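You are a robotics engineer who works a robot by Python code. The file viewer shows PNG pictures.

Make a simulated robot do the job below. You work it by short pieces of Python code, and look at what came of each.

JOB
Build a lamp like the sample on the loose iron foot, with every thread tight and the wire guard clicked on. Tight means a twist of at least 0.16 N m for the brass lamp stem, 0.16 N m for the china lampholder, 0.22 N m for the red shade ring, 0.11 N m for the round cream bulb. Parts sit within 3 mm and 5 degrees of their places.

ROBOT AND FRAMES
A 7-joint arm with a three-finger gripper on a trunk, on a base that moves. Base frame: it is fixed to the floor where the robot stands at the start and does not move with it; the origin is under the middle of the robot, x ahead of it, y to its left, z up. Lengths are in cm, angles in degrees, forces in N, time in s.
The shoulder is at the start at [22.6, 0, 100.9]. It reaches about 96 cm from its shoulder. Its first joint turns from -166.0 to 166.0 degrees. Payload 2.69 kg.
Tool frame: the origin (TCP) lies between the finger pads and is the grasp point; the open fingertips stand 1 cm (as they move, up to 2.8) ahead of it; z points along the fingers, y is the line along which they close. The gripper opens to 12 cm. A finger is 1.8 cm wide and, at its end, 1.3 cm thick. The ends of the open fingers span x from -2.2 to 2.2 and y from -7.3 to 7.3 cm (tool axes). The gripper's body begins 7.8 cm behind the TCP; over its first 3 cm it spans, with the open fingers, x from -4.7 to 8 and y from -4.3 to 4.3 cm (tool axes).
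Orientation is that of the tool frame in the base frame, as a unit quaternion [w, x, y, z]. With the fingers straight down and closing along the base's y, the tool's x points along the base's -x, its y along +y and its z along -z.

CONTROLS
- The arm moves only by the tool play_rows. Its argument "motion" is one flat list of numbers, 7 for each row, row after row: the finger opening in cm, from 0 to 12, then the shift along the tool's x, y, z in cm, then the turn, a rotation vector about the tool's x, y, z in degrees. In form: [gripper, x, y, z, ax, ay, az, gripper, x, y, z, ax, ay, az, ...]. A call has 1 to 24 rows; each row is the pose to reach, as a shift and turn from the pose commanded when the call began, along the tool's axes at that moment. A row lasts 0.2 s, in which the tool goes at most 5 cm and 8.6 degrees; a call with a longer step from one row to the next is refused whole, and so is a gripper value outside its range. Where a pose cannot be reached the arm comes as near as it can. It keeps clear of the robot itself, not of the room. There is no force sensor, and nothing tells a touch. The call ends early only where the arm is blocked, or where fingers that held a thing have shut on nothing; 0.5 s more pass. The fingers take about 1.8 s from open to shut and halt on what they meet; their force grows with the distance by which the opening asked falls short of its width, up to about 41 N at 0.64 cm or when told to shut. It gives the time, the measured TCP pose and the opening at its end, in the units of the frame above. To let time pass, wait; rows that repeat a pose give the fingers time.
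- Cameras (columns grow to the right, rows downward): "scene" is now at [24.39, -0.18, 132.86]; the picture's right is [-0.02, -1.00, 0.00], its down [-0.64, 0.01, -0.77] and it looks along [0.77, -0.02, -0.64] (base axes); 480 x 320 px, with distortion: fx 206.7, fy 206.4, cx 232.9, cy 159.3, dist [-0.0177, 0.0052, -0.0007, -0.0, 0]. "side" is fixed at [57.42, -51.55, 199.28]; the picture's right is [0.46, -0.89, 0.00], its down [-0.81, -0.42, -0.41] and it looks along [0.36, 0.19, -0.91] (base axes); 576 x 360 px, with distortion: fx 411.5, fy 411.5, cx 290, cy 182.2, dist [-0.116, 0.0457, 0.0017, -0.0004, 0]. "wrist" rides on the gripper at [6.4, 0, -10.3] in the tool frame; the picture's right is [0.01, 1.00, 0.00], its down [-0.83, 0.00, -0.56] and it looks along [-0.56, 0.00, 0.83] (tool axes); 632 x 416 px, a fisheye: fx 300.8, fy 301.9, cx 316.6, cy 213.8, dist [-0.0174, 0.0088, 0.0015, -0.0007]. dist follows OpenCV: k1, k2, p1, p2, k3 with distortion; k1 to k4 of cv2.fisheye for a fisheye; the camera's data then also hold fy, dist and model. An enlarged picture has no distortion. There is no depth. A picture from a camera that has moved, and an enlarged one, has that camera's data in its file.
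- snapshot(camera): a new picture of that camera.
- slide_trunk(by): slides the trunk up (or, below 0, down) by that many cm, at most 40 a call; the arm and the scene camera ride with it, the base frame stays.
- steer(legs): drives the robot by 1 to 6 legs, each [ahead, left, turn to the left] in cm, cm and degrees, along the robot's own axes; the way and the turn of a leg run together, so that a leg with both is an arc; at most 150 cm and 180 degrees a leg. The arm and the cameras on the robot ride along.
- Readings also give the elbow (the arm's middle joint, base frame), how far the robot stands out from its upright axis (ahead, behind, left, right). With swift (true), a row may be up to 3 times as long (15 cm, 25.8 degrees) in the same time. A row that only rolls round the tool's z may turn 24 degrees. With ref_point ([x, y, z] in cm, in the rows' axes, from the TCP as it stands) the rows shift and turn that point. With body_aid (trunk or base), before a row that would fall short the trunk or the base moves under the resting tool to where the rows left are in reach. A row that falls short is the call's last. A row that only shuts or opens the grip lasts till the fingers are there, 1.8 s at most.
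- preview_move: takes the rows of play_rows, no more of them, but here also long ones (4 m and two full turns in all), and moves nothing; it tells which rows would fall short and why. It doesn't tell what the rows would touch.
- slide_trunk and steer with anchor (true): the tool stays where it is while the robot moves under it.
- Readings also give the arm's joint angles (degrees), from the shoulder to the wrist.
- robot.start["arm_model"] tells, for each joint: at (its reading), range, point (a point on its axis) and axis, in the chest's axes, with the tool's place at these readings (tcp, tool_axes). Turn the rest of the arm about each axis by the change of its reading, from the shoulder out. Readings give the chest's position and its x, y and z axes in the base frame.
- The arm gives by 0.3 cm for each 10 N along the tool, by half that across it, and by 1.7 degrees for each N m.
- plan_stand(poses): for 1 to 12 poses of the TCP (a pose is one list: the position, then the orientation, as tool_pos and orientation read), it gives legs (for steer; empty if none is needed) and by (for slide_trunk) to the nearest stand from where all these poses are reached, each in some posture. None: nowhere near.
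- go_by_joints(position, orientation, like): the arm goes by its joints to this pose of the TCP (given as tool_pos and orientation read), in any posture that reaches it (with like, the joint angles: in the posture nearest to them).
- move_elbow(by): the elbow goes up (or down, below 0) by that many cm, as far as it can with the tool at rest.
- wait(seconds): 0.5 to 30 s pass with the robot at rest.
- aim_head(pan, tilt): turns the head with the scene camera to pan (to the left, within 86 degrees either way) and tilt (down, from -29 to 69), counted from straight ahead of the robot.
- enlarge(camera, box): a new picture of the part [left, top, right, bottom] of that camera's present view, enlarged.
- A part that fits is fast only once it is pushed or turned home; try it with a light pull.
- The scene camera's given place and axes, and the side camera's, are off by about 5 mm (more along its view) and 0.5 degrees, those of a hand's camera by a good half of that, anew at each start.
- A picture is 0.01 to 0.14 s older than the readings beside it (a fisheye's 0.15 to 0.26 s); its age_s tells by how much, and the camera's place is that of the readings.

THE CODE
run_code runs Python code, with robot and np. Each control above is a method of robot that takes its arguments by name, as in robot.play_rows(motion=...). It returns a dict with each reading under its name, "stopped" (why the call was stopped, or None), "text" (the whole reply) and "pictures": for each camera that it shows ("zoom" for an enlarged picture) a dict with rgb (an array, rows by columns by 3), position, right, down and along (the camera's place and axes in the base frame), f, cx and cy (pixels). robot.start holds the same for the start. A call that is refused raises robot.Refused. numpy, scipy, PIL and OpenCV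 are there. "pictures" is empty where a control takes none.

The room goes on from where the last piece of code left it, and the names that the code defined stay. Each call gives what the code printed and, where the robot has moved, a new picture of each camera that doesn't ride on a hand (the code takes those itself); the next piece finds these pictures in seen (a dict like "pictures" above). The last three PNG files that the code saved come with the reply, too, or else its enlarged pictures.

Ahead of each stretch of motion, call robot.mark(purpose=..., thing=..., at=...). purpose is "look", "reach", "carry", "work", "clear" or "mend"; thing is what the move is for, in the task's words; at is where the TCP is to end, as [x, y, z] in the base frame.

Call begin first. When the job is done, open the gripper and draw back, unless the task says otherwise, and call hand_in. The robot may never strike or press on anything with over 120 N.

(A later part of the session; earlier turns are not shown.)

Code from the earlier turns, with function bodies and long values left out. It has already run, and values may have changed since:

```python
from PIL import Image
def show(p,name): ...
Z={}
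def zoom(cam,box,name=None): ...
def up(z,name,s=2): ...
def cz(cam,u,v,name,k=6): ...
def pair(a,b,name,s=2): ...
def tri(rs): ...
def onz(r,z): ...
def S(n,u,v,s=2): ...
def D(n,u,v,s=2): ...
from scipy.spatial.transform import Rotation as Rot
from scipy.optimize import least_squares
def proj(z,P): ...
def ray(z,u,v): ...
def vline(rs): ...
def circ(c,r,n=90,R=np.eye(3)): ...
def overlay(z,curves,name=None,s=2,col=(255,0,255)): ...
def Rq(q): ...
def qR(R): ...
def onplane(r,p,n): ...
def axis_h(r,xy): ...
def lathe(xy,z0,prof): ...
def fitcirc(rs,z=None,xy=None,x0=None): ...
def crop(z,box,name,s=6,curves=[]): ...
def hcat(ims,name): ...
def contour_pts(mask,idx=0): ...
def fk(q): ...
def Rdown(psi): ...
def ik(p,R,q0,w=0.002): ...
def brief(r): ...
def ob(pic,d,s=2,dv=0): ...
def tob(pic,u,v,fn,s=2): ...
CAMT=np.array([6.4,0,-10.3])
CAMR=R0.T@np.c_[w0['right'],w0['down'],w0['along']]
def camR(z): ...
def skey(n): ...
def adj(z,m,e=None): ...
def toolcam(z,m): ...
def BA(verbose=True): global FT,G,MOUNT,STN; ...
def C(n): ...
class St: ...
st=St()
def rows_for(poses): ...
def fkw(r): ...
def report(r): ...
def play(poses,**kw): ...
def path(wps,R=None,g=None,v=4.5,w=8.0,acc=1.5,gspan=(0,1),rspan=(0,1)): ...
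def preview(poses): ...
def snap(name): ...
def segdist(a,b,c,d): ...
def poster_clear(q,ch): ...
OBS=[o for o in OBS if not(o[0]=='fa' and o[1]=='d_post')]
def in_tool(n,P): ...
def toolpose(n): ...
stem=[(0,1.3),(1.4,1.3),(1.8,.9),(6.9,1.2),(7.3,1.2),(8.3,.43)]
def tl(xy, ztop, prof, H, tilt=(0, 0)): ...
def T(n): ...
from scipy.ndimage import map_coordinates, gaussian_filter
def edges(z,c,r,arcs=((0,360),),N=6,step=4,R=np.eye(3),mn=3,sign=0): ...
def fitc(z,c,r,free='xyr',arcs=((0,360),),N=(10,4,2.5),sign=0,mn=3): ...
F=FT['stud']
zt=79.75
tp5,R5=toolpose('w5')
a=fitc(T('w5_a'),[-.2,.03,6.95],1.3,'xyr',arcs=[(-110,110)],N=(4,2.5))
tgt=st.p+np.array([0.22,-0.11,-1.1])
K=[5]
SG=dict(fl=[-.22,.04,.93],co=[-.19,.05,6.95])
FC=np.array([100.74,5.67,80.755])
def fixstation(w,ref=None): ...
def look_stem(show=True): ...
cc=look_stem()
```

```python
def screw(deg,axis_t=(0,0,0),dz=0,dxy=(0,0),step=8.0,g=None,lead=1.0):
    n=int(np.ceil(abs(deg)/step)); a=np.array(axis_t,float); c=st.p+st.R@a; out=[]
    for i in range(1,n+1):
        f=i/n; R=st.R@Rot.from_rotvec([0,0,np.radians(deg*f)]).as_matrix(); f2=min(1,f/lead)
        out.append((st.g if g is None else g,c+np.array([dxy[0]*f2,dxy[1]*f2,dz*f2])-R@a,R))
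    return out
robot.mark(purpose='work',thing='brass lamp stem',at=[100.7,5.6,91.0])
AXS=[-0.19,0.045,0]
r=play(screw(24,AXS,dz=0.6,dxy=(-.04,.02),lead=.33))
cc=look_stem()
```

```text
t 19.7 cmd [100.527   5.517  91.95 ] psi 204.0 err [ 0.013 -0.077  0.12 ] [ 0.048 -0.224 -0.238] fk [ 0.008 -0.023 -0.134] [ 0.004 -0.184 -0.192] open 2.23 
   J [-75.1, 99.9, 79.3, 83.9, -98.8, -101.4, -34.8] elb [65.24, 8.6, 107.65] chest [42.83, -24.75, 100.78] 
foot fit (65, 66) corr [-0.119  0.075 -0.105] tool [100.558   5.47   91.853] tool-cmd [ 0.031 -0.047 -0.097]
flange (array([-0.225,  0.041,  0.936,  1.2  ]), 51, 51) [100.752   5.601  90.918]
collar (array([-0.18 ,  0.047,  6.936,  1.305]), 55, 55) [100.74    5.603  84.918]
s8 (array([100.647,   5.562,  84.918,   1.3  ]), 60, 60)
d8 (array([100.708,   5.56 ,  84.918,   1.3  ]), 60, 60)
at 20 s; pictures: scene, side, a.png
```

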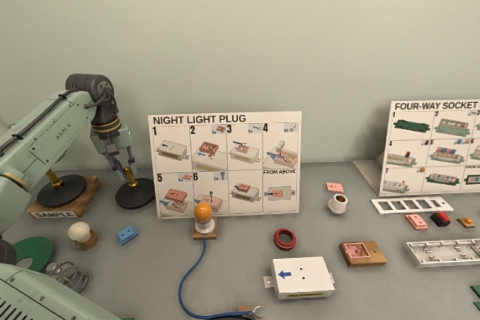

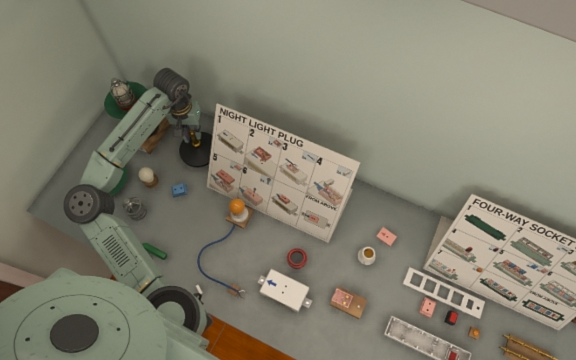

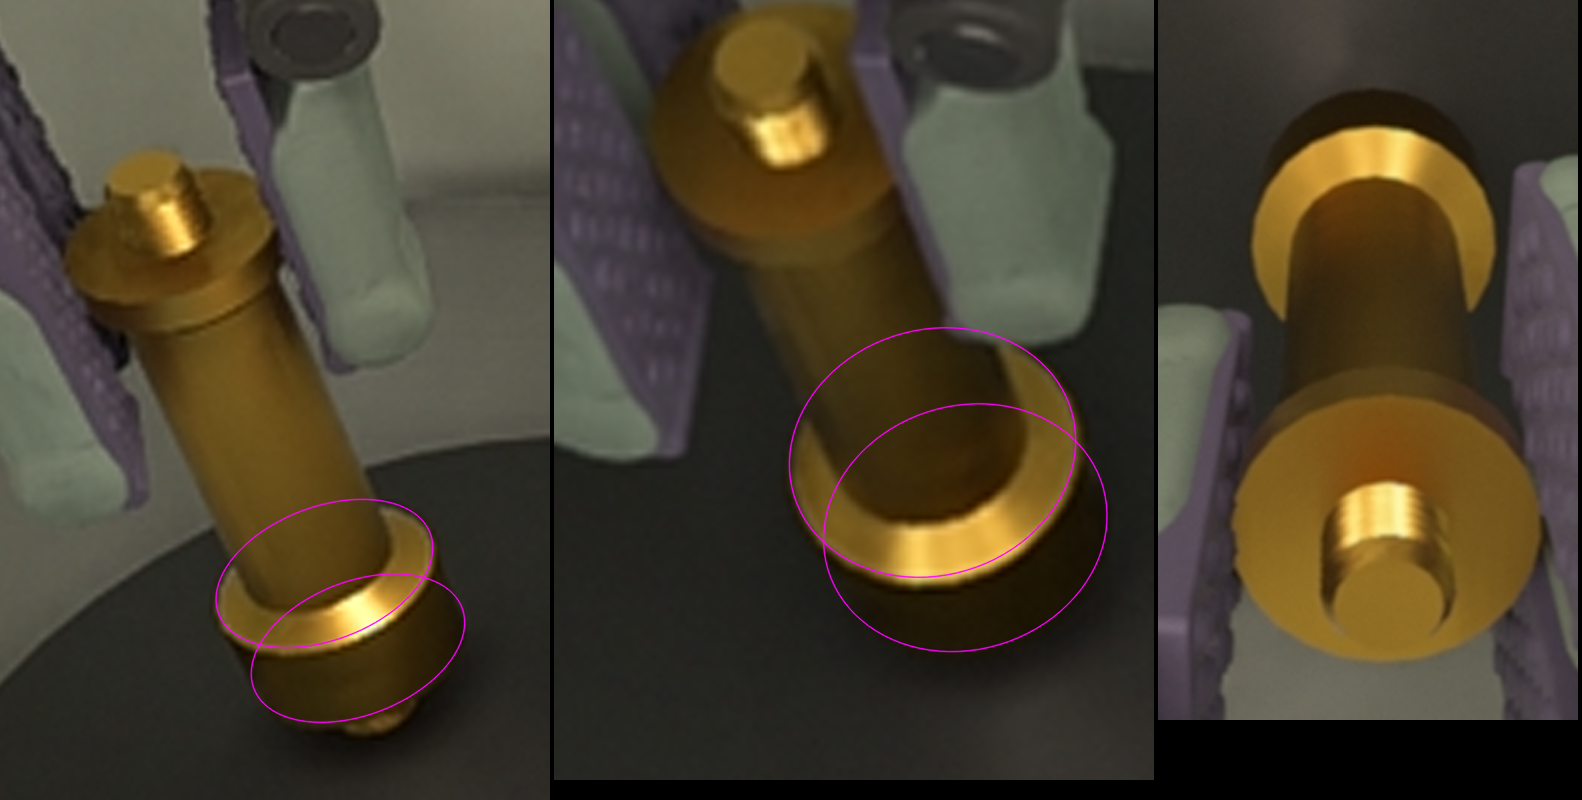

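```python
r=play(screw(40,AXS,dz=-0.55,dxy=(0,.03),lead=.8))
cc=look_stem()
```

```text
t 21.0 cmd [100.488   5.674  91.4  ] psi 164.0 err [ 0.152 -0.034 -0.06 ] [0.129 0.098 0.098] fk [ 0.066 -0.034 -0.008] [ 0.163 -0.045  0.038] open 2.23 
   J [-75.0, 98.4, 78.7, 83.9, -97.5, -102.0, 5.5] elb [65.65, 8.71, 106.84] chest [42.86, -24.74, 101.05] 
foot fit (64, 64) corr [-0.027  0.031 -0.02 ] tool [100.51    5.718  91.253] tool-cmd [ 0.023  0.044 -0.146]
flange (array([-0.221,  0.038,  0.94 ,  1.2  ]), 51, 51) [100.734   5.69   90.314]
collar (array([-0.178,  0.052,  6.94 ,  1.305]), 55, 55) [100.701   5.689  84.314]
s9 (array([100.676,   5.633,  84.314,   1.3  ]), 60, 60)
d9 (array([100.688,   5.635,  84.314,   1.3  ]), 60, 60)
at 21 s; pictures: scene, side, a.png
```

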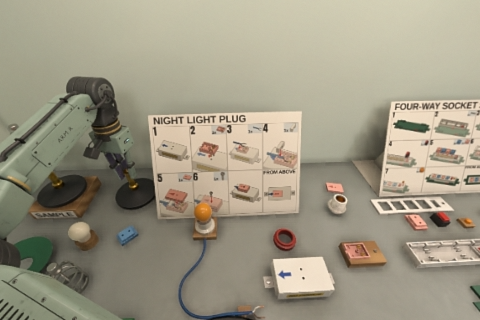

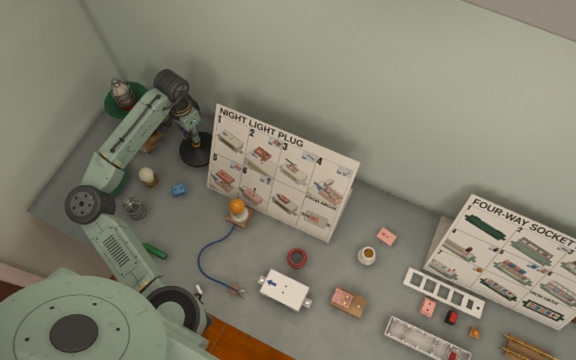

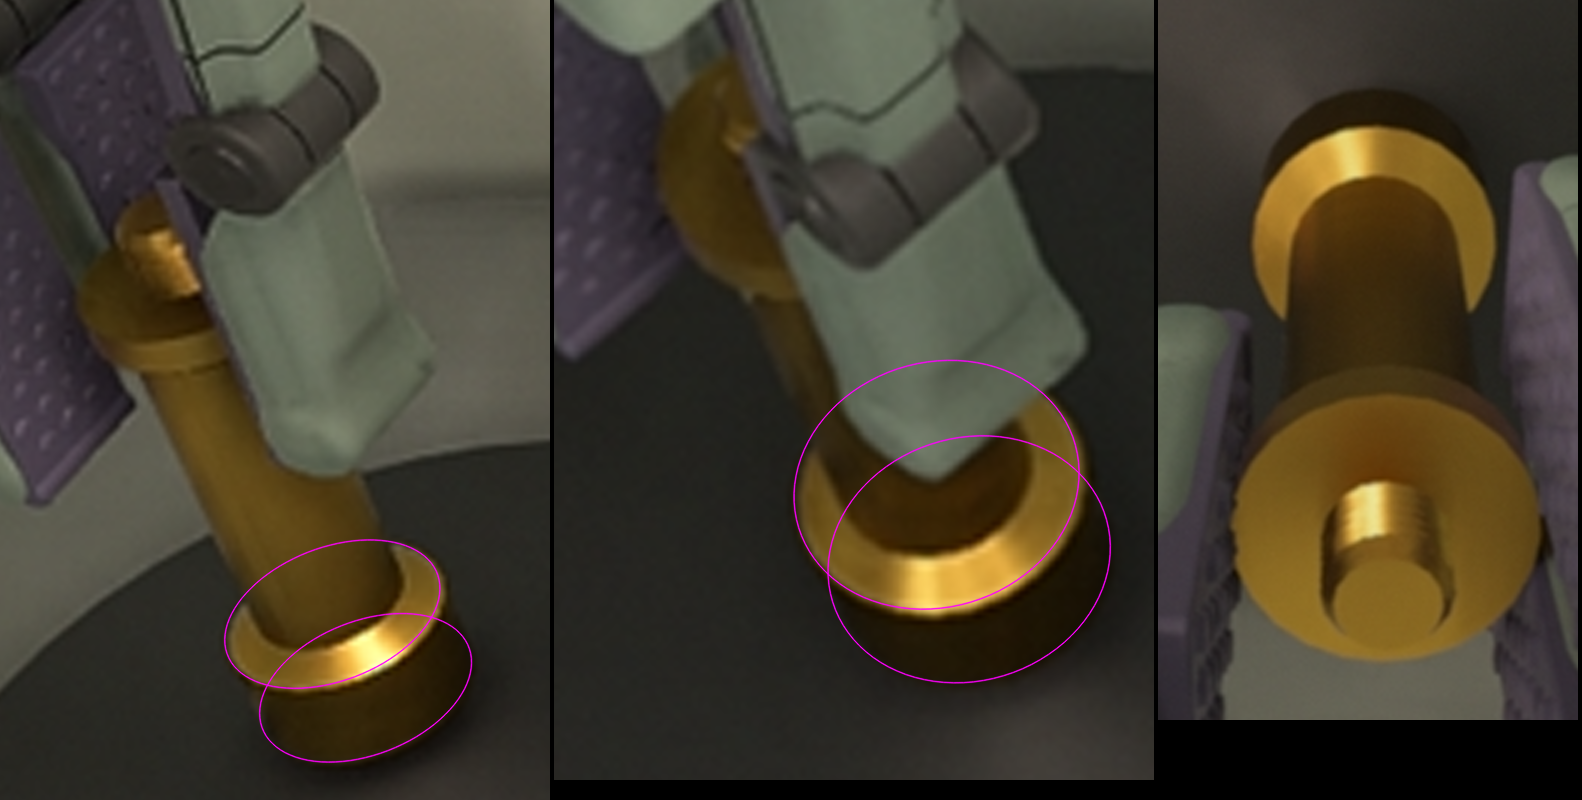

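```python
r=play(screw(72,AXS,dz=-0.3,lead=.4))
cc=look_stem(False)
r=play(screw(80,AXS,dz=-0.05))
cc=look_stem()
up(Z['w%d_a'%K[0]],'b.png')
```

```text
t 23.1 cmd [100.631   5.854  91.1  ] psi 92.0 err [-0.111 -0.204  0.27 ] [ 0.165 -0.159 -0.269] fk [-0.011 -0.171  0.233] [ 0.143 -0.084 -0.183] open 2.23 
   J [-74.8, 98.5, 78.9, 83.6, -97.5, -102.0, 77.4] elb [65.38, 8.8, 107.32] chest [42.84, -24.74, 101.03] 
foot fit (64, 66) corr [ 0.085  0.18  -0.034] tool [100.719   5.921  91.227] tool-cmd [0.088 0.068 0.127]
flange (array([-0.202,  0.037,  0.905,  1.2  ]), 51, 51) [100.761   5.718  90.322]
collar (array([-0.168,  0.047,  6.905,  1.305]), 55, 55) [100.749   5.733  84.323]
s10 (array([100.614,   5.62 ,  84.323,   1.3  ]), 60, 60)
d10 (array([100.675,   5.621,  84.323,   1.3  ]), 56, 56)
t 25.4 cmd [100.859   5.749  91.05 ] psi 12.0 err [-0.149 -0.009  0.3  ] [ 0.024 -0.228 -0.06 ] fk [-0.155 -0.049  0.277] [ 0.022 -0.164 -0.063] open 2.23 
   J [-74.3, 96.9, 77.2, 83.4, -95.6, -103.6, 157.4] elb [65.79, 8.52, 106.09] chest [42.83, -24.75, 101.07] 
foot fit (65, 65) corr [ 0.319  0.095 -0.063] tool [100.97    5.79   91.179] tool-cmd [0.111 0.042 0.13 ]
flange (array([-0.211,  0.042,  0.928,  1.2  ]), 51, 51) [100.768   5.704  90.252]
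collar (array([-0.161,  0.051,  6.928,  1.305]), 55, 55) [100.79    5.696  84.252]
s11 (array([100.649,   5.622,  84.252,   1.3  ]), 60, 60)
d11 (array([100.695,   5.644,  84.252,   1.3  ]), 60, 60)
at 25 s; pictures: scene, side, a.png, b.png
```

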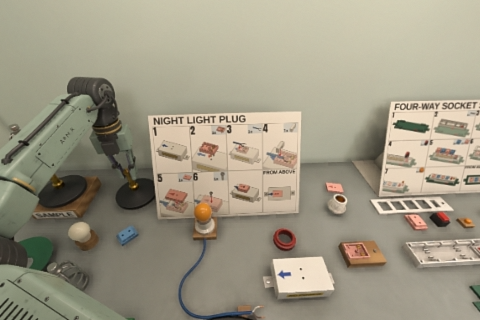

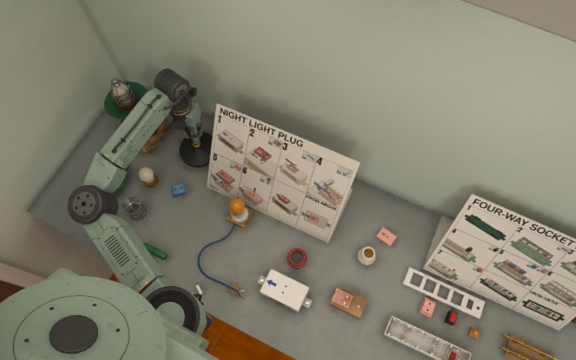

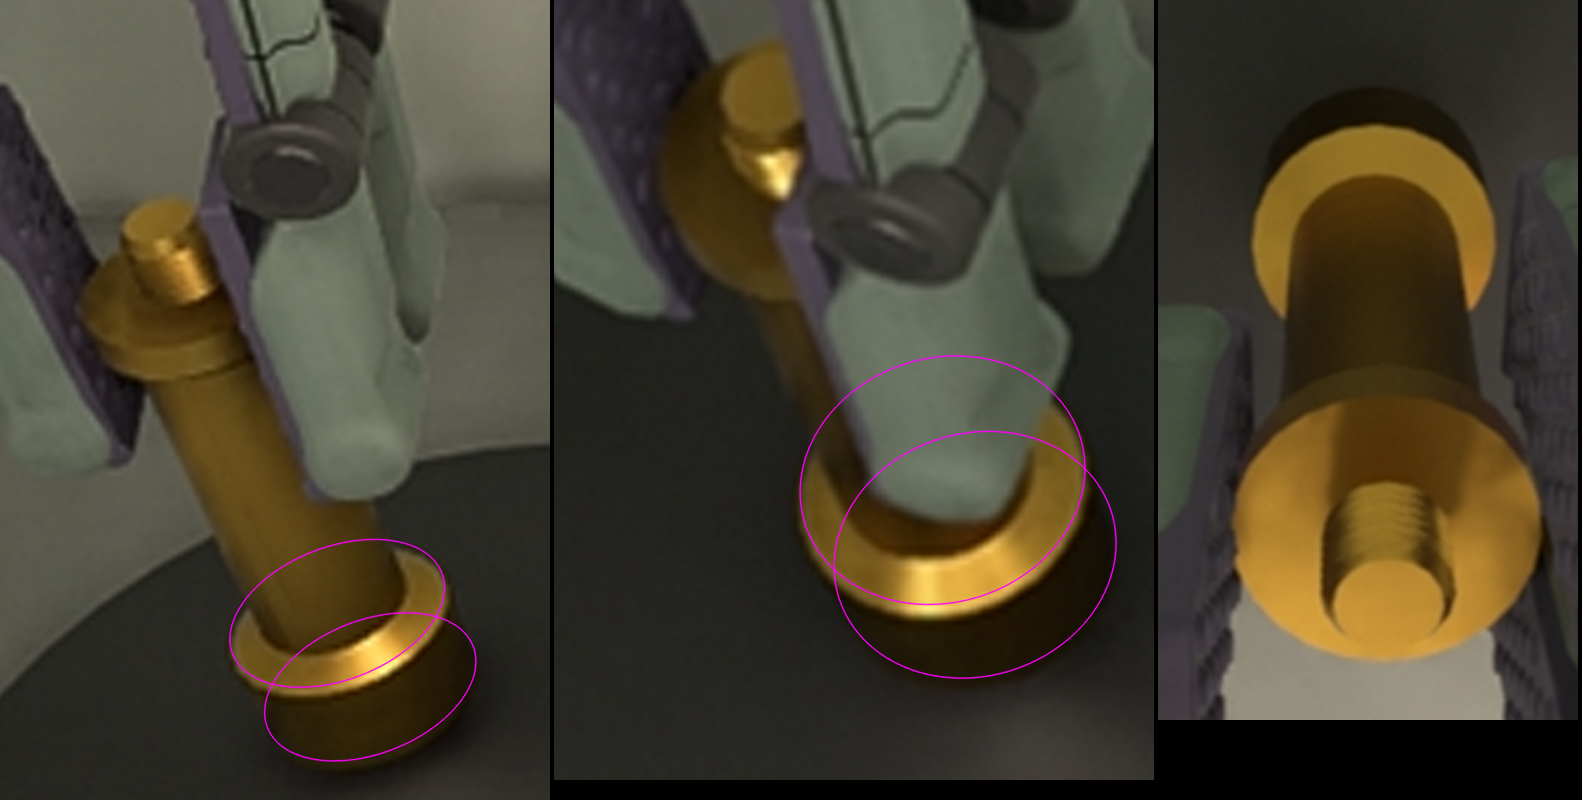

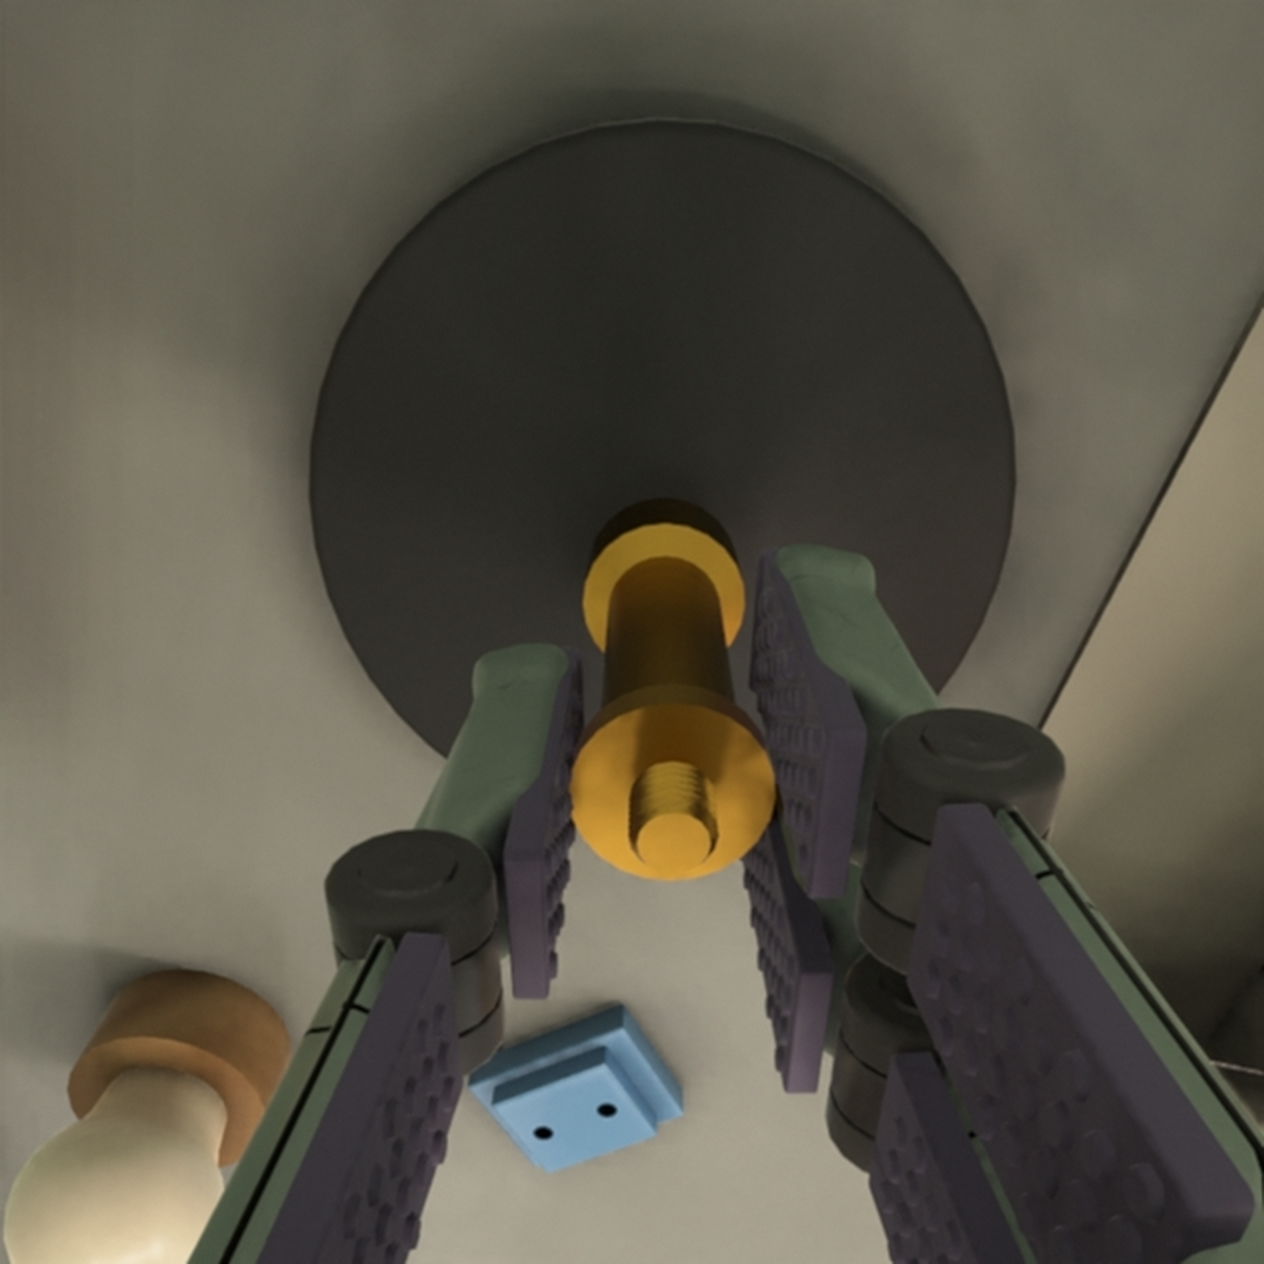

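```python
def obp(feat,pic,P,cam=None):
    u,v=proj(C(pic) if cam is None else cam,P)[0]; OBS.append((feat,pic,u,v))
for k in [5,9,10,11]:
    w='w%d_a'%k
    obp('footc',w,fitc(C(w),FC,6.54,'xyz',sign=1)[0][:3])
    a=fitc(T(w),SG['co'],1.305,'xy',arcs=[(-110,110)],N=(4,2.5),sign=-1)[0][:3]; obp('col%d'%k,w,a,T(w)); tp,R=toolpose(w)
    for n in ['s%d'%k,'d%d'%k]: obp('col%d'%k,n,fitc(C(n),tp+R@a,1.3,'xy',arcs=[(100,340)],N=(3,2))[0][:3])
ob('w11_a',dict(blue1=(543,1133),blue2=(607,1110)))
BA(False); print(MOUNT,FT['footc'],FT['stud'],FT['col9'],FT['col10'],FT['col11'])
for k,e in STN.items(): print(k[0],np.array(k[1:4]),e)
FC=FT['footc'].copy()
def foot_phase(w,ns=(40,48,56,64)):
    z=C(w); x=fitc(z,FC,6.54,'xyz',sign=1)[0]
    E=edges(z,x[:3],x[3],N=2.5,step=.5,sign=1); P=np.array([onz(ray(z,*e),x[2]) for e in E])[:,:2]-x[:2]
    r=np.hypot(*P.T)-x[3]; t=np.arctan2(P[:,1],P[:,0]); m=np.abs(r)<.05; r=r[m]-r[m].mean(); t=t[m]
    return {n:(round(float(np.abs(c)*2),4),round(float(np.degrees(np.angle(c))/n%(360/n)),2)) for n in ns for c in [(r*np.exp(1j*n*t)).mean()]}
for k in range(5,12): print(k,foot_phase('w%d_a'%k,(32,36,40,48,64)), fitc(C('w%d_a'%k),FC,6.54,'xyr',sign=1)[0])
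```

```text
{'s': array([ 0.005,  0.14 ,  0.223, -0.058,  0.233,  0.276]), 'd': array([ 0.002,  0.015, -0.159, -0.195, -0.232,  0.384]), 'w': array([-0.447, -0.023,  0.221,  0.036,  0.164, -0.337])} [100.658   5.547  81.457] [100.824   5.734  83.544] [100.663   5.546  84.689] [100.651   5.537  84.666] [100.656   5.526  84.626]
s [ 24.39  -0.18 132.86] [-0.08   0.033 -0.102  0.024  0.017  0.006]
s [ 54.59 -24.98 132.96] [ 0.036 -0.012  0.027  0.002 -0.026 -0.014]
s [ 54.61 -24.96 132.91] [ 0.037 -0.015  0.026  0.001 -0.026 -0.016]
s [ 54.61 -24.87 132.86] [-0.028 -0.     0.009 -0.029  0.061  0.027]
s [ 54.64 -24.96 132.94] [ 0.029 -0.005  0.024  0.004 -0.021 -0.009]
s [ 54.67 -24.93 132.81] [ 0.    -0.002 -0.001 -0.001  0.    -0.001]
w [ 47.59  29.45 112.28] [-0.002  0.001  0.058 -0.034 -0.037  0.014]
w [ 77.76   4.7  112.09] [ 0.126  0.071  0.202 -0.053 -0.025 -0.094]
w [ 91.74 -54.52 107.23] [-0.032  0.007 -0.134  0.024  0.014  0.005]
w [ 94.38   7.51 101.56] [ 0.03  -0.135 -0.003 -0.02  -0.014 -0.006]
w [ 96.14   0.8  103.5 ] [-0.009  0.005  0.072  0.032  0.042 -0.037]
w [100.42  12.17 101.54] [-0.009 -0.087  0.017 -0.018 -0.005 -0.001]
w [103.03 -54.37 103.13] [-0.005  0.022  0.004  0.011  0.008 -0.014]
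w [106.96   7.04 101.51] [-0.083  0.101 -0.305  0.012 -0.028  2.219]
5 {32: (0.0007, 0.15), 36: (0.0009, 4.58), 40: (0.001, 3.96), 48: (0.0005, 3.89), 64: (0.0006, 2.55)} [100.672   5.576  81.457   6.324]
6 {32: (0.0006, 5.39), 36: (0.0006, 4.7), 40: (0.0006, 2.39), 48: (0.001, 5.94), 64: (0.0007, 0.44)} [100.743   5.615  81.457   6.292]
7 {32: (0.0004, 4.53), 36: (0.0002, 1.84), 40: (0.0001, 6.29), 48: (0.0004, 3.23), 64: (0.0002, 1.87)} [100.588   5.709  81.457   6.317]
8 {32: (0.0004, 7.11), 36: (0.0006, 5.9), 40: (0.0005, 5.22), 48: (0.0002, 2.09), 64: (0.0002, 1.29)} [100.733   5.552  81.457   6.321]
9 {32: (0.0003, 5.94), 36: (0.0007, 3.38), 40: (0.0003, 7.5), 48: (0.0002, 1.97), 64: (0.0005, 4.75)} [100.649   5.555  81.457   6.289]
10 {32: (0.0005, 4.51), 36: (0.0006, 0.77), 40: (0.0004, 2.03), 48: (0.0004, 5.54), 64: (0.0003, 1.26)} [100.654   5.554  81.457   6.299]
11 {32: (0.0003, 7.0), 36: (0.0006, 0.59), 40: (0.0006, 5.85), 48: (0.0004, 3.7), 64: (0.0003, 3.63)} [100.678   5.499  81.457   6.201]
at 25 s; pictures: none, as the robot has not moved
```

```python
OBS=[o for o in OBS if not(o[0].startswith('col') or o[0]=='footc' or o[1]=='w11_a')]
BA(False); FC=np.array([100.74,5.67,80.755])
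cc=look_stem(False); w='w%d_a'%K[0]
print({k:v for k,v in Z[w].items() if k!='rgb'});print({k:v for k,v in Z['w11_a'].items() if k!='rgb'})
overlay(C(w),[FT['blue1'][None],FT['blue2'][None]],'a.png')
```

```text
foot fit (64, 66) corr [ 0.319  0.095 -0.062] tool [100.971   5.79   91.181] tool-cmd [0.112 0.042 0.131]
flange (array([-0.214,  0.042,  0.932,  1.2  ]), 51, 51) [100.766   5.703  90.25 ]
collar (array([-0.161,  0.05 ,  6.932,  1.305]), 55, 55) [100.791   5.697  84.25 ]
s12 (array([100.652,   5.624,  84.25 ,   1.3  ]), 60, 60)
d12 (array([100.696,   5.645,  84.25 ,   1.3  ]), 60, 60)
{'position': array([106.96,   7.04, 101.51]), 'right': array([ 0.213, -0.977,  0.   ]), 'down': array([-0.81 , -0.176,  0.559]), 'along': array([-0.546, -0.119, -0.829]), 'f': 554.1, 'cx': 317.4, 'cy': 427.0, 'age_s': 0.206}
{'position': array([106.96,   7.04, 101.51]), 'right': array([ 0.213, -0.977,  0.   ]), 'down': array([-0.81 , -0.176,  0.559]), 'along': array([-0.546, -0.119, -0.829]), 'f': 554.1, 'cx': 317.4, 'cy': 427.0, 'age_s': 0.206}
at 25 s; pictures: a.png
```

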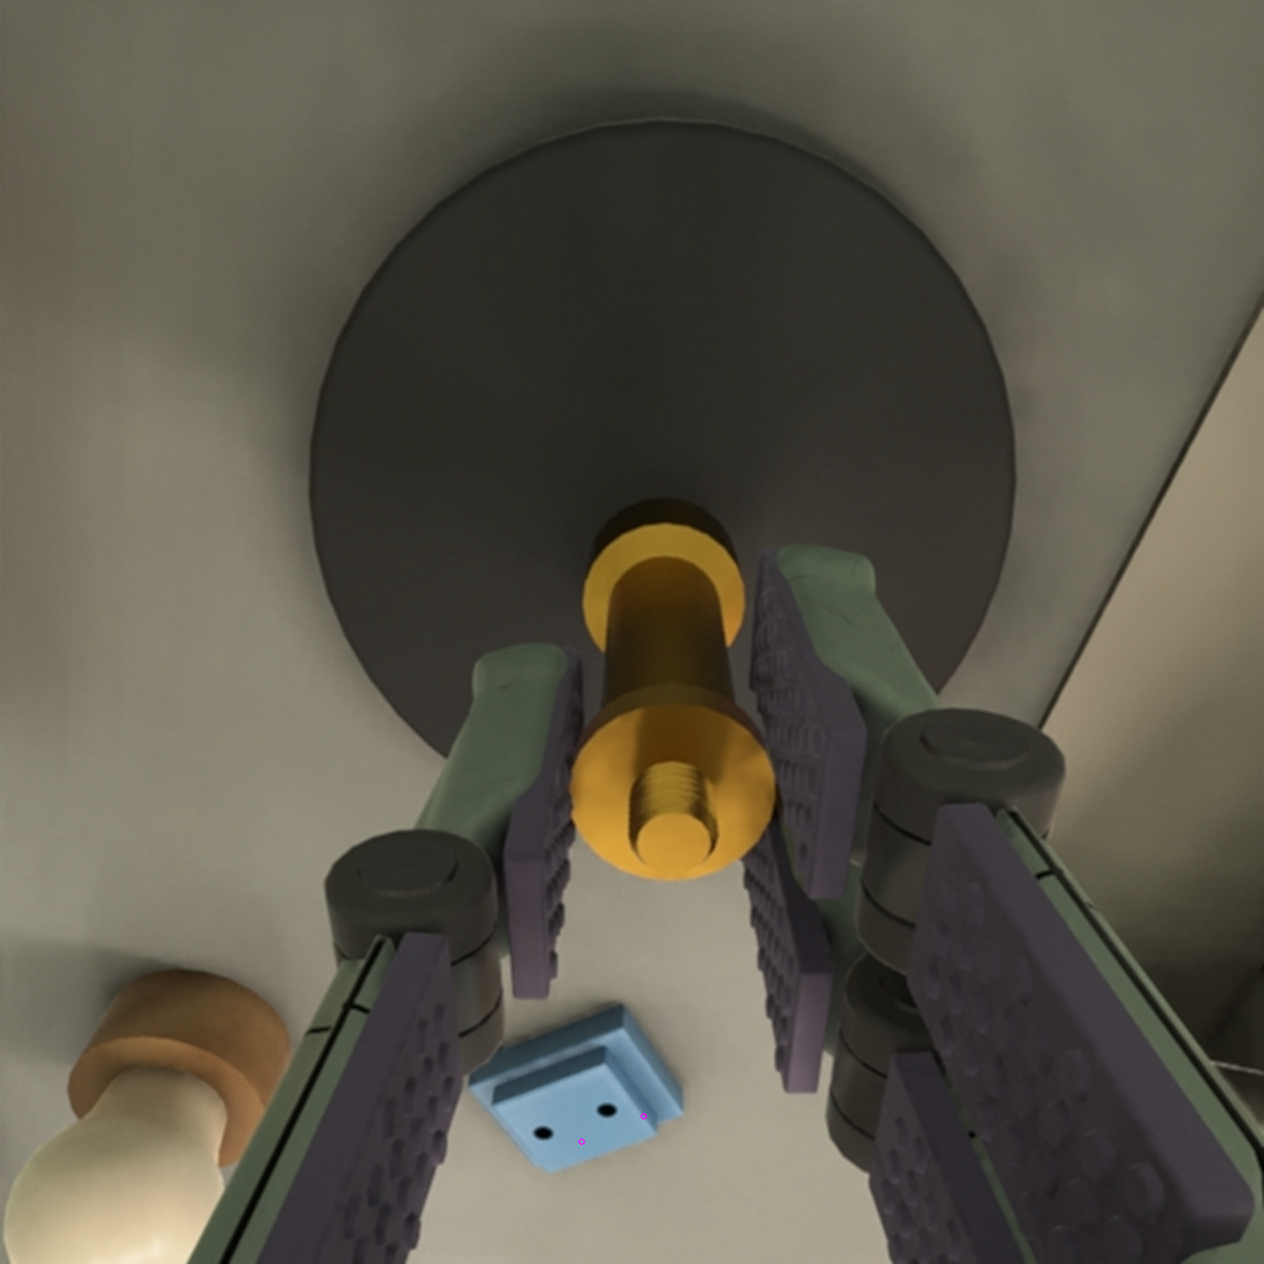

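```python
def yawfix(n,deg):
    z=Z[n]; Rz=Rot.from_rotvec([0,0,np.radians(deg)]).as_matrix(); R=camR(z)@CAMR.T; tp=z['position']-R@CAMT
    o=dict(z); o.update(position=tp+Rz@(z['position']-tp),right=Rz@z['right'],down=Rz@z['down'],along=Rz@z['along']); Z[n]=o
def solveyaw(n,fe):
    z0=Z[n]
    def f(x):
        Z[n]=z0; yawfix(n,x[0]); return np.concatenate([proj(C(n),FT[k])[0]-(np.array(uv)/2-.25) for k,uv in fe.items()])
    s=least_squares(f,[1.],diff_step=1e-2); f(s.x); print(s.x,s.fun)
solveyaw('w11_a',dict(blue1=(543,1133),blue2=(607,1110)))
for k in [5,11]:
    w='w%d_a'%k
    obp('footc',w,fitc(C(w),FC,6.54,'xyz',sign=1)[0][:3])
    a=fitc(T(w),SG['co'],1.305,'xy',arcs=[(-110,110)],N=(4,2.5),sign=-1)[0][:3]; obp('col%d'%k,w,a,T(w)); tp,R=toolpose(w)
    for n in ['s%d'%k,'d%d'%k]: obp('col%d'%k,n,fitc(C(n),tp+R@a,1.3,'xy',arcs=[(100,340)],N=(3,2))[0][:3])
ob('w11_a',dict(blue1=(543,1133),blue2=(607,1110)))
BA(False); print(MOUNT,FT['footc'],FT['stud'],FT['col11'])
for k,e in STN.items(): print(k[0],np.array(k[1:4]),e)
import matplotlib; matplotlib.use('Agg')
```

```text
[3.464] [ 0.271 -3.086  0.299 -3.088]
{'s': array([ 0.017,  0.129,  0.078, -0.15 ,  0.277,  0.155]), 'd': array([-0.117, -0.03 , -0.203, -0.264, -0.182,  0.343]), 'w': array([-0.411, -0.008,  0.018,  0.126,  0.004, -0.377])} [100.628   5.604  81.117] [100.654   5.614  83.631] [100.598   5.609  84.363]
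s [ 24.39  -0.18 132.86] [-0.025  0.003 -0.063  0.018 -0.014 -0.012]
s [ 54.59 -24.98 132.96] [ 0.012  0.003  0.014  0.005 -0.011 -0.002]
s [ 54.61 -24.87 132.86] [ 0.016 -0.007  0.049 -0.022  0.023  0.006]
s [ 54.67 -24.93 132.81] [-0.006  0.    -0.006 -0.002  0.005  0.002]
w [ 47.59  29.45 112.28] [-0.013 -0.037 -0.003 -0.044 -0.023  0.023]
w [ 77.76   4.7  112.09] [ 0.128 -0.015  0.117 -0.04  -0.031 -0.039]
w [ 91.74 -54.52 107.23] [-0.055 -0.004 -0.103  0.021  0.014  0.034]
w [ 96.14   0.8  103.5 ] [-0.066  0.051  0.008  0.023  0.031  0.046]
w [103.03 -54.37 103.13] [-0.042 -0.     0.009  0.005  0.013 -0.008]
w [106.87   7.42 101.51] [ 0.071  0.002 -0.021  0.001 -0.013 -0.014]
Traceback (most recent call last):
  File "code31", line 19, in <module>
    import matplotlib; matplotlib.use('Agg')
    ^^^^^^^^^^^^^^^^^
ModuleNotFoundError: No module named 'matplotlib'
at 25 s; pictures: none, as the robot has not moved
```

```python
def rim_spec(w,ns=range(20,130),x=None):
    z=C(w); x=fitc(z,FC,6.54,'xy',sign=1,N=(20,6,3))[0]
    E=edges(z,x[:3],x[3],N=4,step=.25,sign=1); P=np.array([onz(ray(z,*e),x[2]) for e in E])[:,:2]-x[:2]
    r=np.hypot(*P.T)-x[3]; t=np.arctan2(P[:,1],P[:,0]); m=np.abs(r)<.06; r=r[m]-r[m].mean(); t=t[m]
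    return sorted([(round(float(np.abs(c)*2),4),n,round(float(np.degrees(np.angle(c))/n%(360/n)),2)) for n in ns for c in [(r*np.exp(1j*n*t)).mean()]],reverse=True)[:4]
z=zoom('wrist',[230,25,415,210],'w12_f'); 
for n in ['w12_f']+['w%d_a'%k for k in range(5,12)]: print(n,rim_spec(n))
im=z['rgb'].astype(float); im=np.clip((gaussian_filter(im,(1,1,0))-30)*5,0,255).astype(np.uint8); Image.fromarray(im).resize((1264,1264)).save('a.png')
```

```text
w12_f [(0.0053, 43, 4.16), (0.0046, 44, 5.95), (0.0035, 45, 7.01), (0.0024, 41, 5.45)]
w5_a [(0.0061, 44, 0.93), (0.0037, 43, 3.96), (0.0019, 88, 1.16), (0.0018, 45, 6.51)]
w6_a [(0.0059, 44, 1.1), (0.0039, 43, 3.76), (0.0017, 46, 6.84), (0.0014, 45, 5.93)]
w7_a [(0.0043, 50, 3.95), (0.004, 41, 5.55), (0.0038, 42, 6.91), (0.0037, 47, 4.78)]
w8_a [(0.0054, 43, 1.42), (0.0039, 44, 5.53), (0.0032, 45, 2.3), (0.0025, 40, 6.76)]
w9_a [(0.0069, 44, 5.22), (0.0034, 43, 1.64), (0.0016, 88, 1.02), (0.0015, 87, 3.43)]
w10_a [(0.007, 44, 5.95), (0.0034, 43, 3.54), (0.002, 29, 1.55), (0.0017, 49, 5.38)]
w11_a [(0.0061, 44, 0.95), (0.0044, 43, 0.04), (0.0014, 36, 0.5), (0.0013, 87, 0.46)]
at 25 s; pictures: a.png
```

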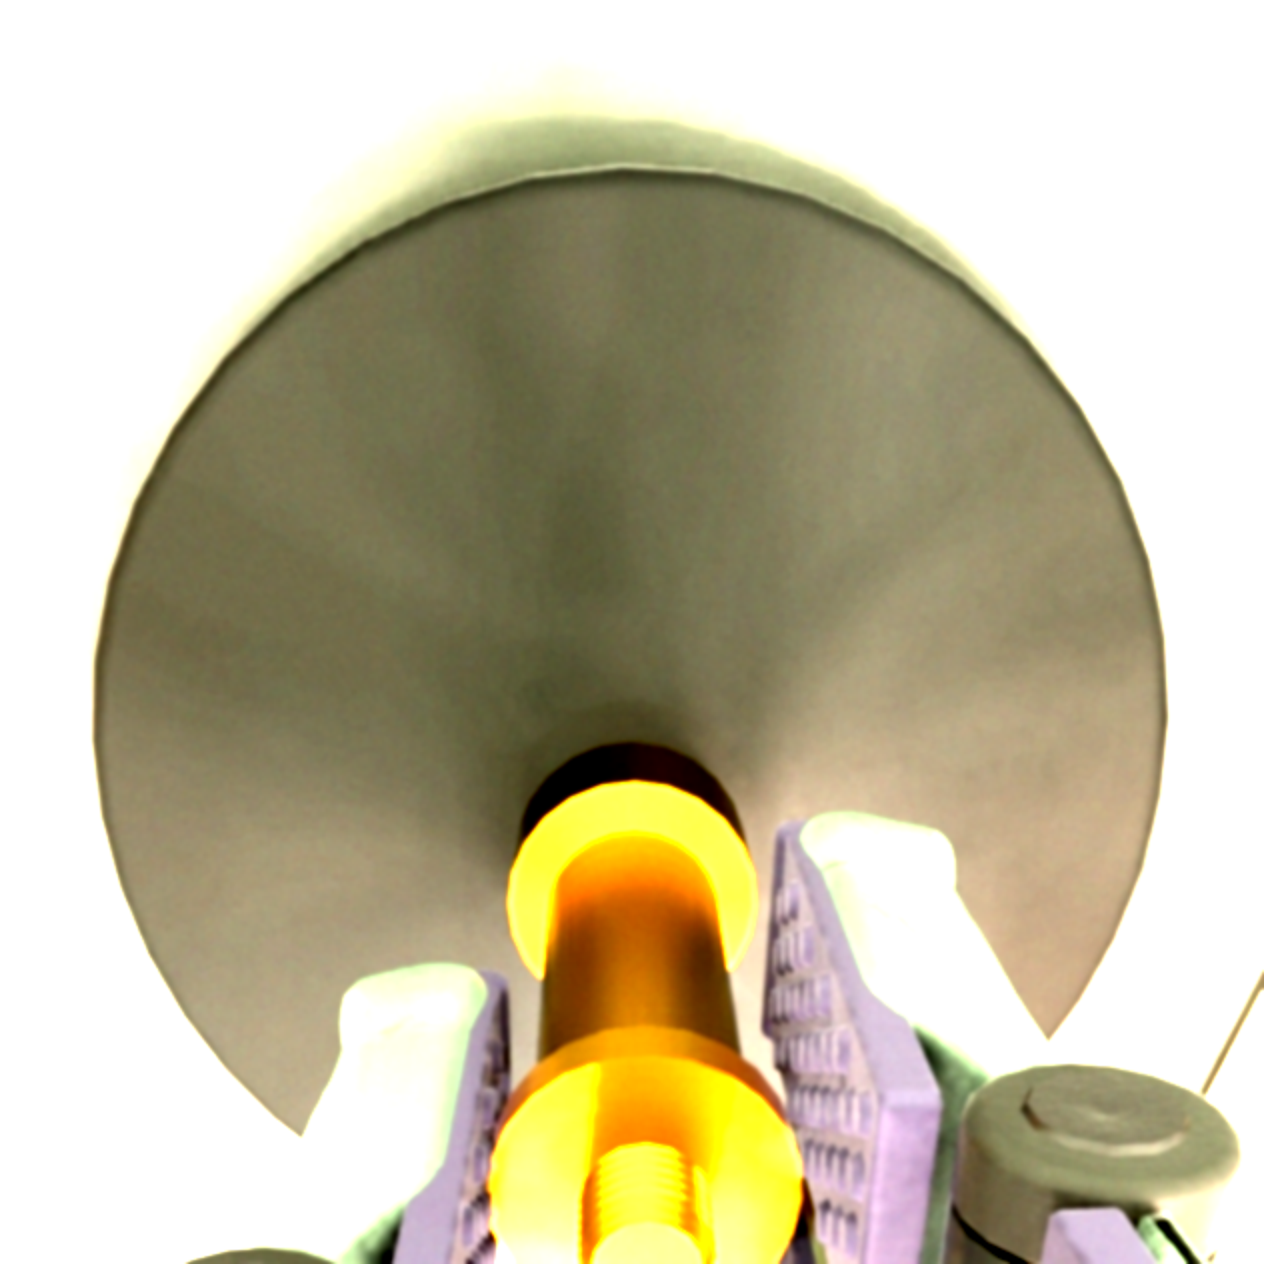

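```python
FC=FT['footc'].copy(); FR=fitc(C('w5_a'),FC,6.42,'xyr',sign=1)[0][3]; print(FR,fitc(C('w11_a'),FC,6.42,'xyr',sign=1)[0])
def fixstation(w,ref=None):
    STN.pop(skey(w),None)
    ft=fitc(C(w),FC,FR,'xyz',sign=1); STN[skey(w)]=np.r_[FC-ft[0][:3],0,0,0]
    tp,R=toolpose(w); print('foot fit',ft[1:],'corr',FC-ft[0][:3],'tool',tp,'tool-cmd',tp-st.p,'phase',phase(C(w),FC,FR,44)); return tp,R
def phase(z,c,r,n,sign=1,arcs=((0,360),),N=3):
    E=edges(z,c,r,arcs,N=N,step=.25,sign=sign); P=np.array([onz(ray(z,*e),c[2]) for e in E])[:,:2]-c[:2]
    rr=np.hypot(*P.T)-r; t=np.arctan2(P[:,1],P[:,0]); m=np.abs(rr)<.06; rr=rr[m]; t=t[m]
    A=np.c_[np.ones_like(t),*[f(k*t) for k in (1,2,3,4) for f in (np.cos,np.sin)]]; rr=rr-A@np.linalg.lstsq(A,rr,rcond=None)[0]
    c=(np.clip(rr,-.02,.02)*np.exp(1j*n*t)).mean(); return round(float(np.degrees(np.angle(c))/n%(360/n)),2),round(float(2*abs(c)),4)
def roll(deg,dz=0,mx=24,g=None,tail=(10,2)):
    s=np.sign(deg); a=abs(deg); tail=[t for t in tail if t<a/2]; body=a-sum(tail); n=int(np.ceil(body/(mx-.1)))
    c=np.cumsum([body/n]*n+list(tail))
    return [(st.g if g is None else g,st.p+[0,0,dz*x/a],st.R@Rot.from_rotvec([0,0,np.radians(s*x)]).as_matrix()) for x in c]
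def rows_for(poses):
    m=[];prev=np.zeros(3)
    for g,p,R in poses:
        rv=np.degrees(Rot.from_matrix(st.R.T@R).as_rotvec()); n=np.linalg.norm(rv)
        if n>1e-6:
            alt=rv*(n-360)/n
            if np.linalg.norm(alt-prev)<np.linalg.norm(rv-prev): rv=alt
        prev=rv; m+=[float(g),*(st.R.T@(np.array(p)-st.p)),*rv]
    return [round(float(a),4) for a in m]
def chain(*fns):
    sv=(st.g,st.p.copy(),st.R.copy()); out=[]
    for f in fns:
        ps=f(); out+=ps; st.g,st.p,st.R=ps[-1][0],np.array(ps[-1][1],float),ps[-1][2]
    st.g,st.p,st.R=sv; return out
def grip(g): return [(g,st.p.copy(),st.R)]
def psi(): return np.degrees(np.arctan2(st.R[1,0],st.R[0,0]))%360
AXC=np.array([100.64,5.60])
ps=chain(lambda:[(2.6,st.p+[0,0,.25],st.R)],lambda:grip(3.5),lambda:[(3.5,np.r_[AXC,91.3],Rdown(20))],lambda:roll(-212))
r=play(ps); cc=look_stem()
```

```text
6.45065058652853 [100.628   5.607  81.117   6.454]
t 28.7 cmd [100.64   5.6   91.3 ] psi 232.0 err [ 0.07 -0.11 -0.13] [-0.05   0.103 -0.105] fk [ 0.099 -0.075 -0.097] [-0.075 -0.008 -0.22 ] open 3.53 
   J [-75.6, 110.1, 91.5, 83.5, -110.1, -90.9, -60.0] elb [64.57, 6.93, 113.32] chest [42.84, -24.81, 100.72] 
foot fit (63, 66) corr [-0.196 -0.155 -0.123] tool [100.741   5.57   91.24 ] tool-cmd [ 0.101 -0.03  -0.06 ] phase (1.27, 0.0067)
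flange (array([-0.034,  0.101,  0.907,  1.2  ]), 51, 51) [100.68    5.66   90.333]
collar (array([-0.001,  0.091,  6.907,  1.305]), 55, 55) [100.658   5.638  84.334]
s13 (array([100.563,   5.597,  84.334,   1.3  ]), 60, 60)
d13 (array([100.612,   5.621,  84.334,   1.3  ]), 60, 60)
at 29 s; pictures: scene, side, a.png
```

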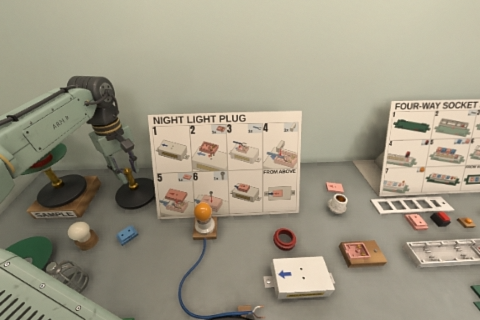

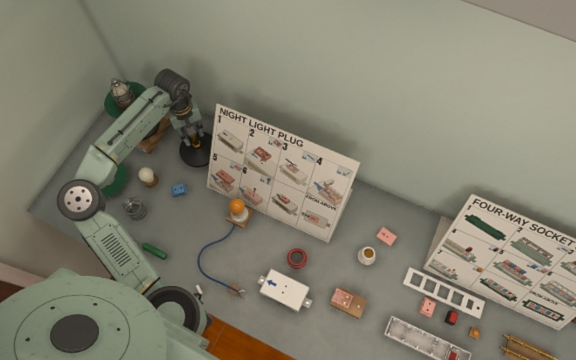

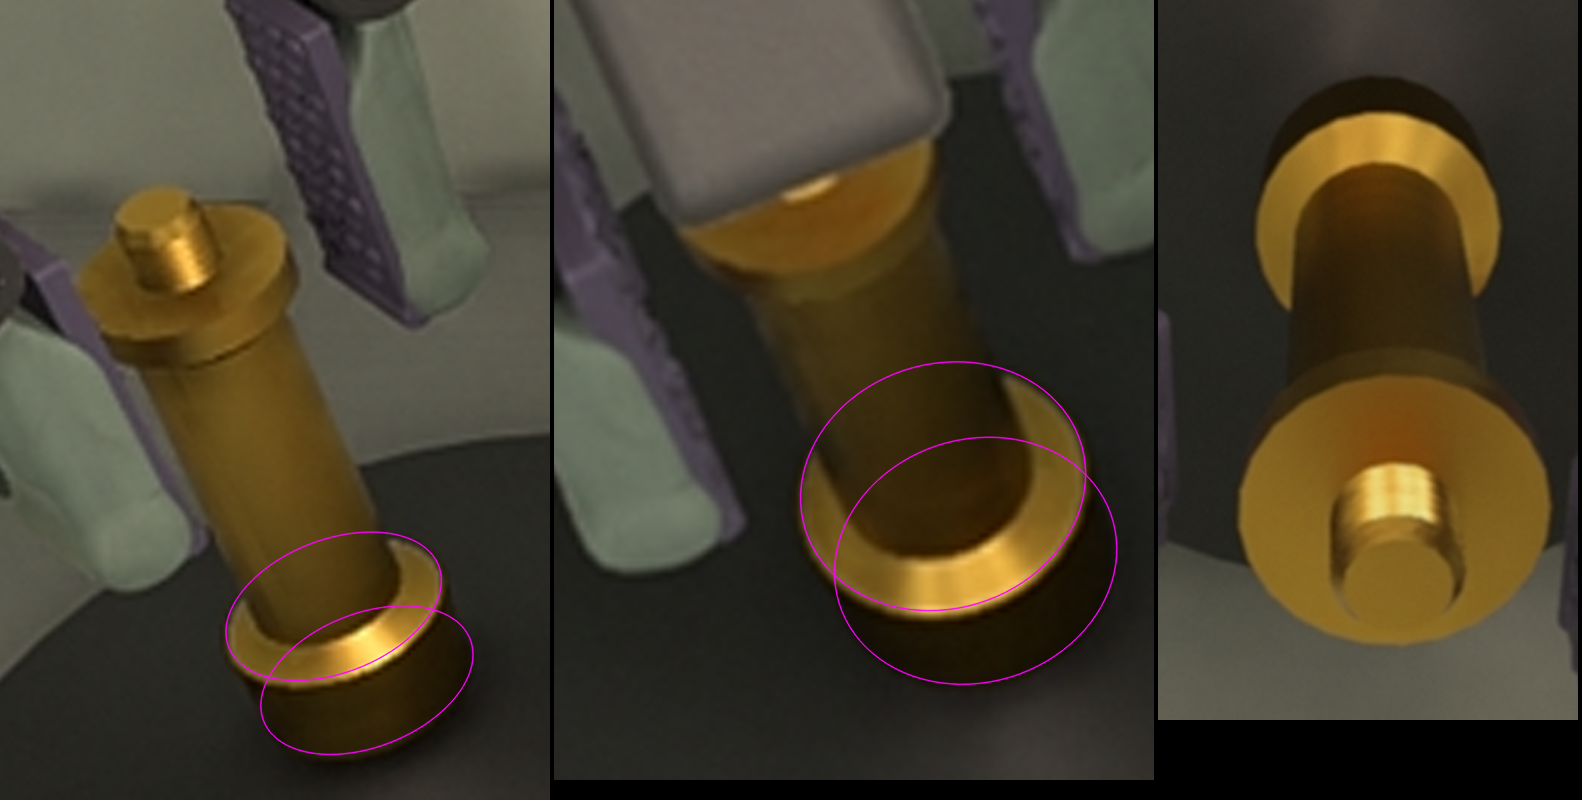

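```python
AXC=(st.p+st.R@np.array([0,0.05,0]))[:2]
def stroke(gc,deg,press=0.2,first=8):
    return chain(lambda:[(gc,np.r_[AXC,st.p[2]],st.R)] if np.linalg.norm(AXC-st.p[:2])<1e-6 else [(st.g,np.r_[AXC,st.p[2]],st.R),(gc,np.r_[AXC,st.p[2]],st.R)],lambda:screw(first,dz=-press),lambda:roll(deg-first))
def back(go,deg,lift=0.15,first=8):
    return chain(lambda:grip(go),lambda:screw(-first,dz=lift),lambda:roll(-deg+first))
r=play(stroke(1.5,222,0.25)); cc=look_stem()
```

```text
t 32.5 cmd [100.601   5.631  91.05 ] psi 10.0 err [-0.001  0.029  0.12 ] [-0.114 -0.01  -0.212] fk [-0.037 -0.024 -0.023] [-0.035  0.079 -0.267] open 2.23 
   J [-75.1, 99.0, 79.4, 83.9, -98.0, -101.3, 159.3] elb [65.59, 8.64, 107.08] chest [42.82, -24.82, 100.71] 
foot fit (68, 68) corr [ 0.043 -0.07  -0.086] tool [100.661   5.637  91.086] tool-cmd [0.06  0.006 0.036] phase (0.74, 0.0063)
flange (array([-0.057,  0.023,  0.825,  1.2  ]), 50, 50) [100.607   5.602  90.261]
collar (array([-0.042,  0.006,  6.825,  1.305]), 55, 55) [100.612   5.605  84.261]
s14 (array([100.55 ,   5.594,  84.261,   1.3  ]), 60, 60)
d14 (array([100.607,   5.61 ,  84.261,   1.3  ]), 60, 60)
at 33 s; pictures: scene, side, a.png
```

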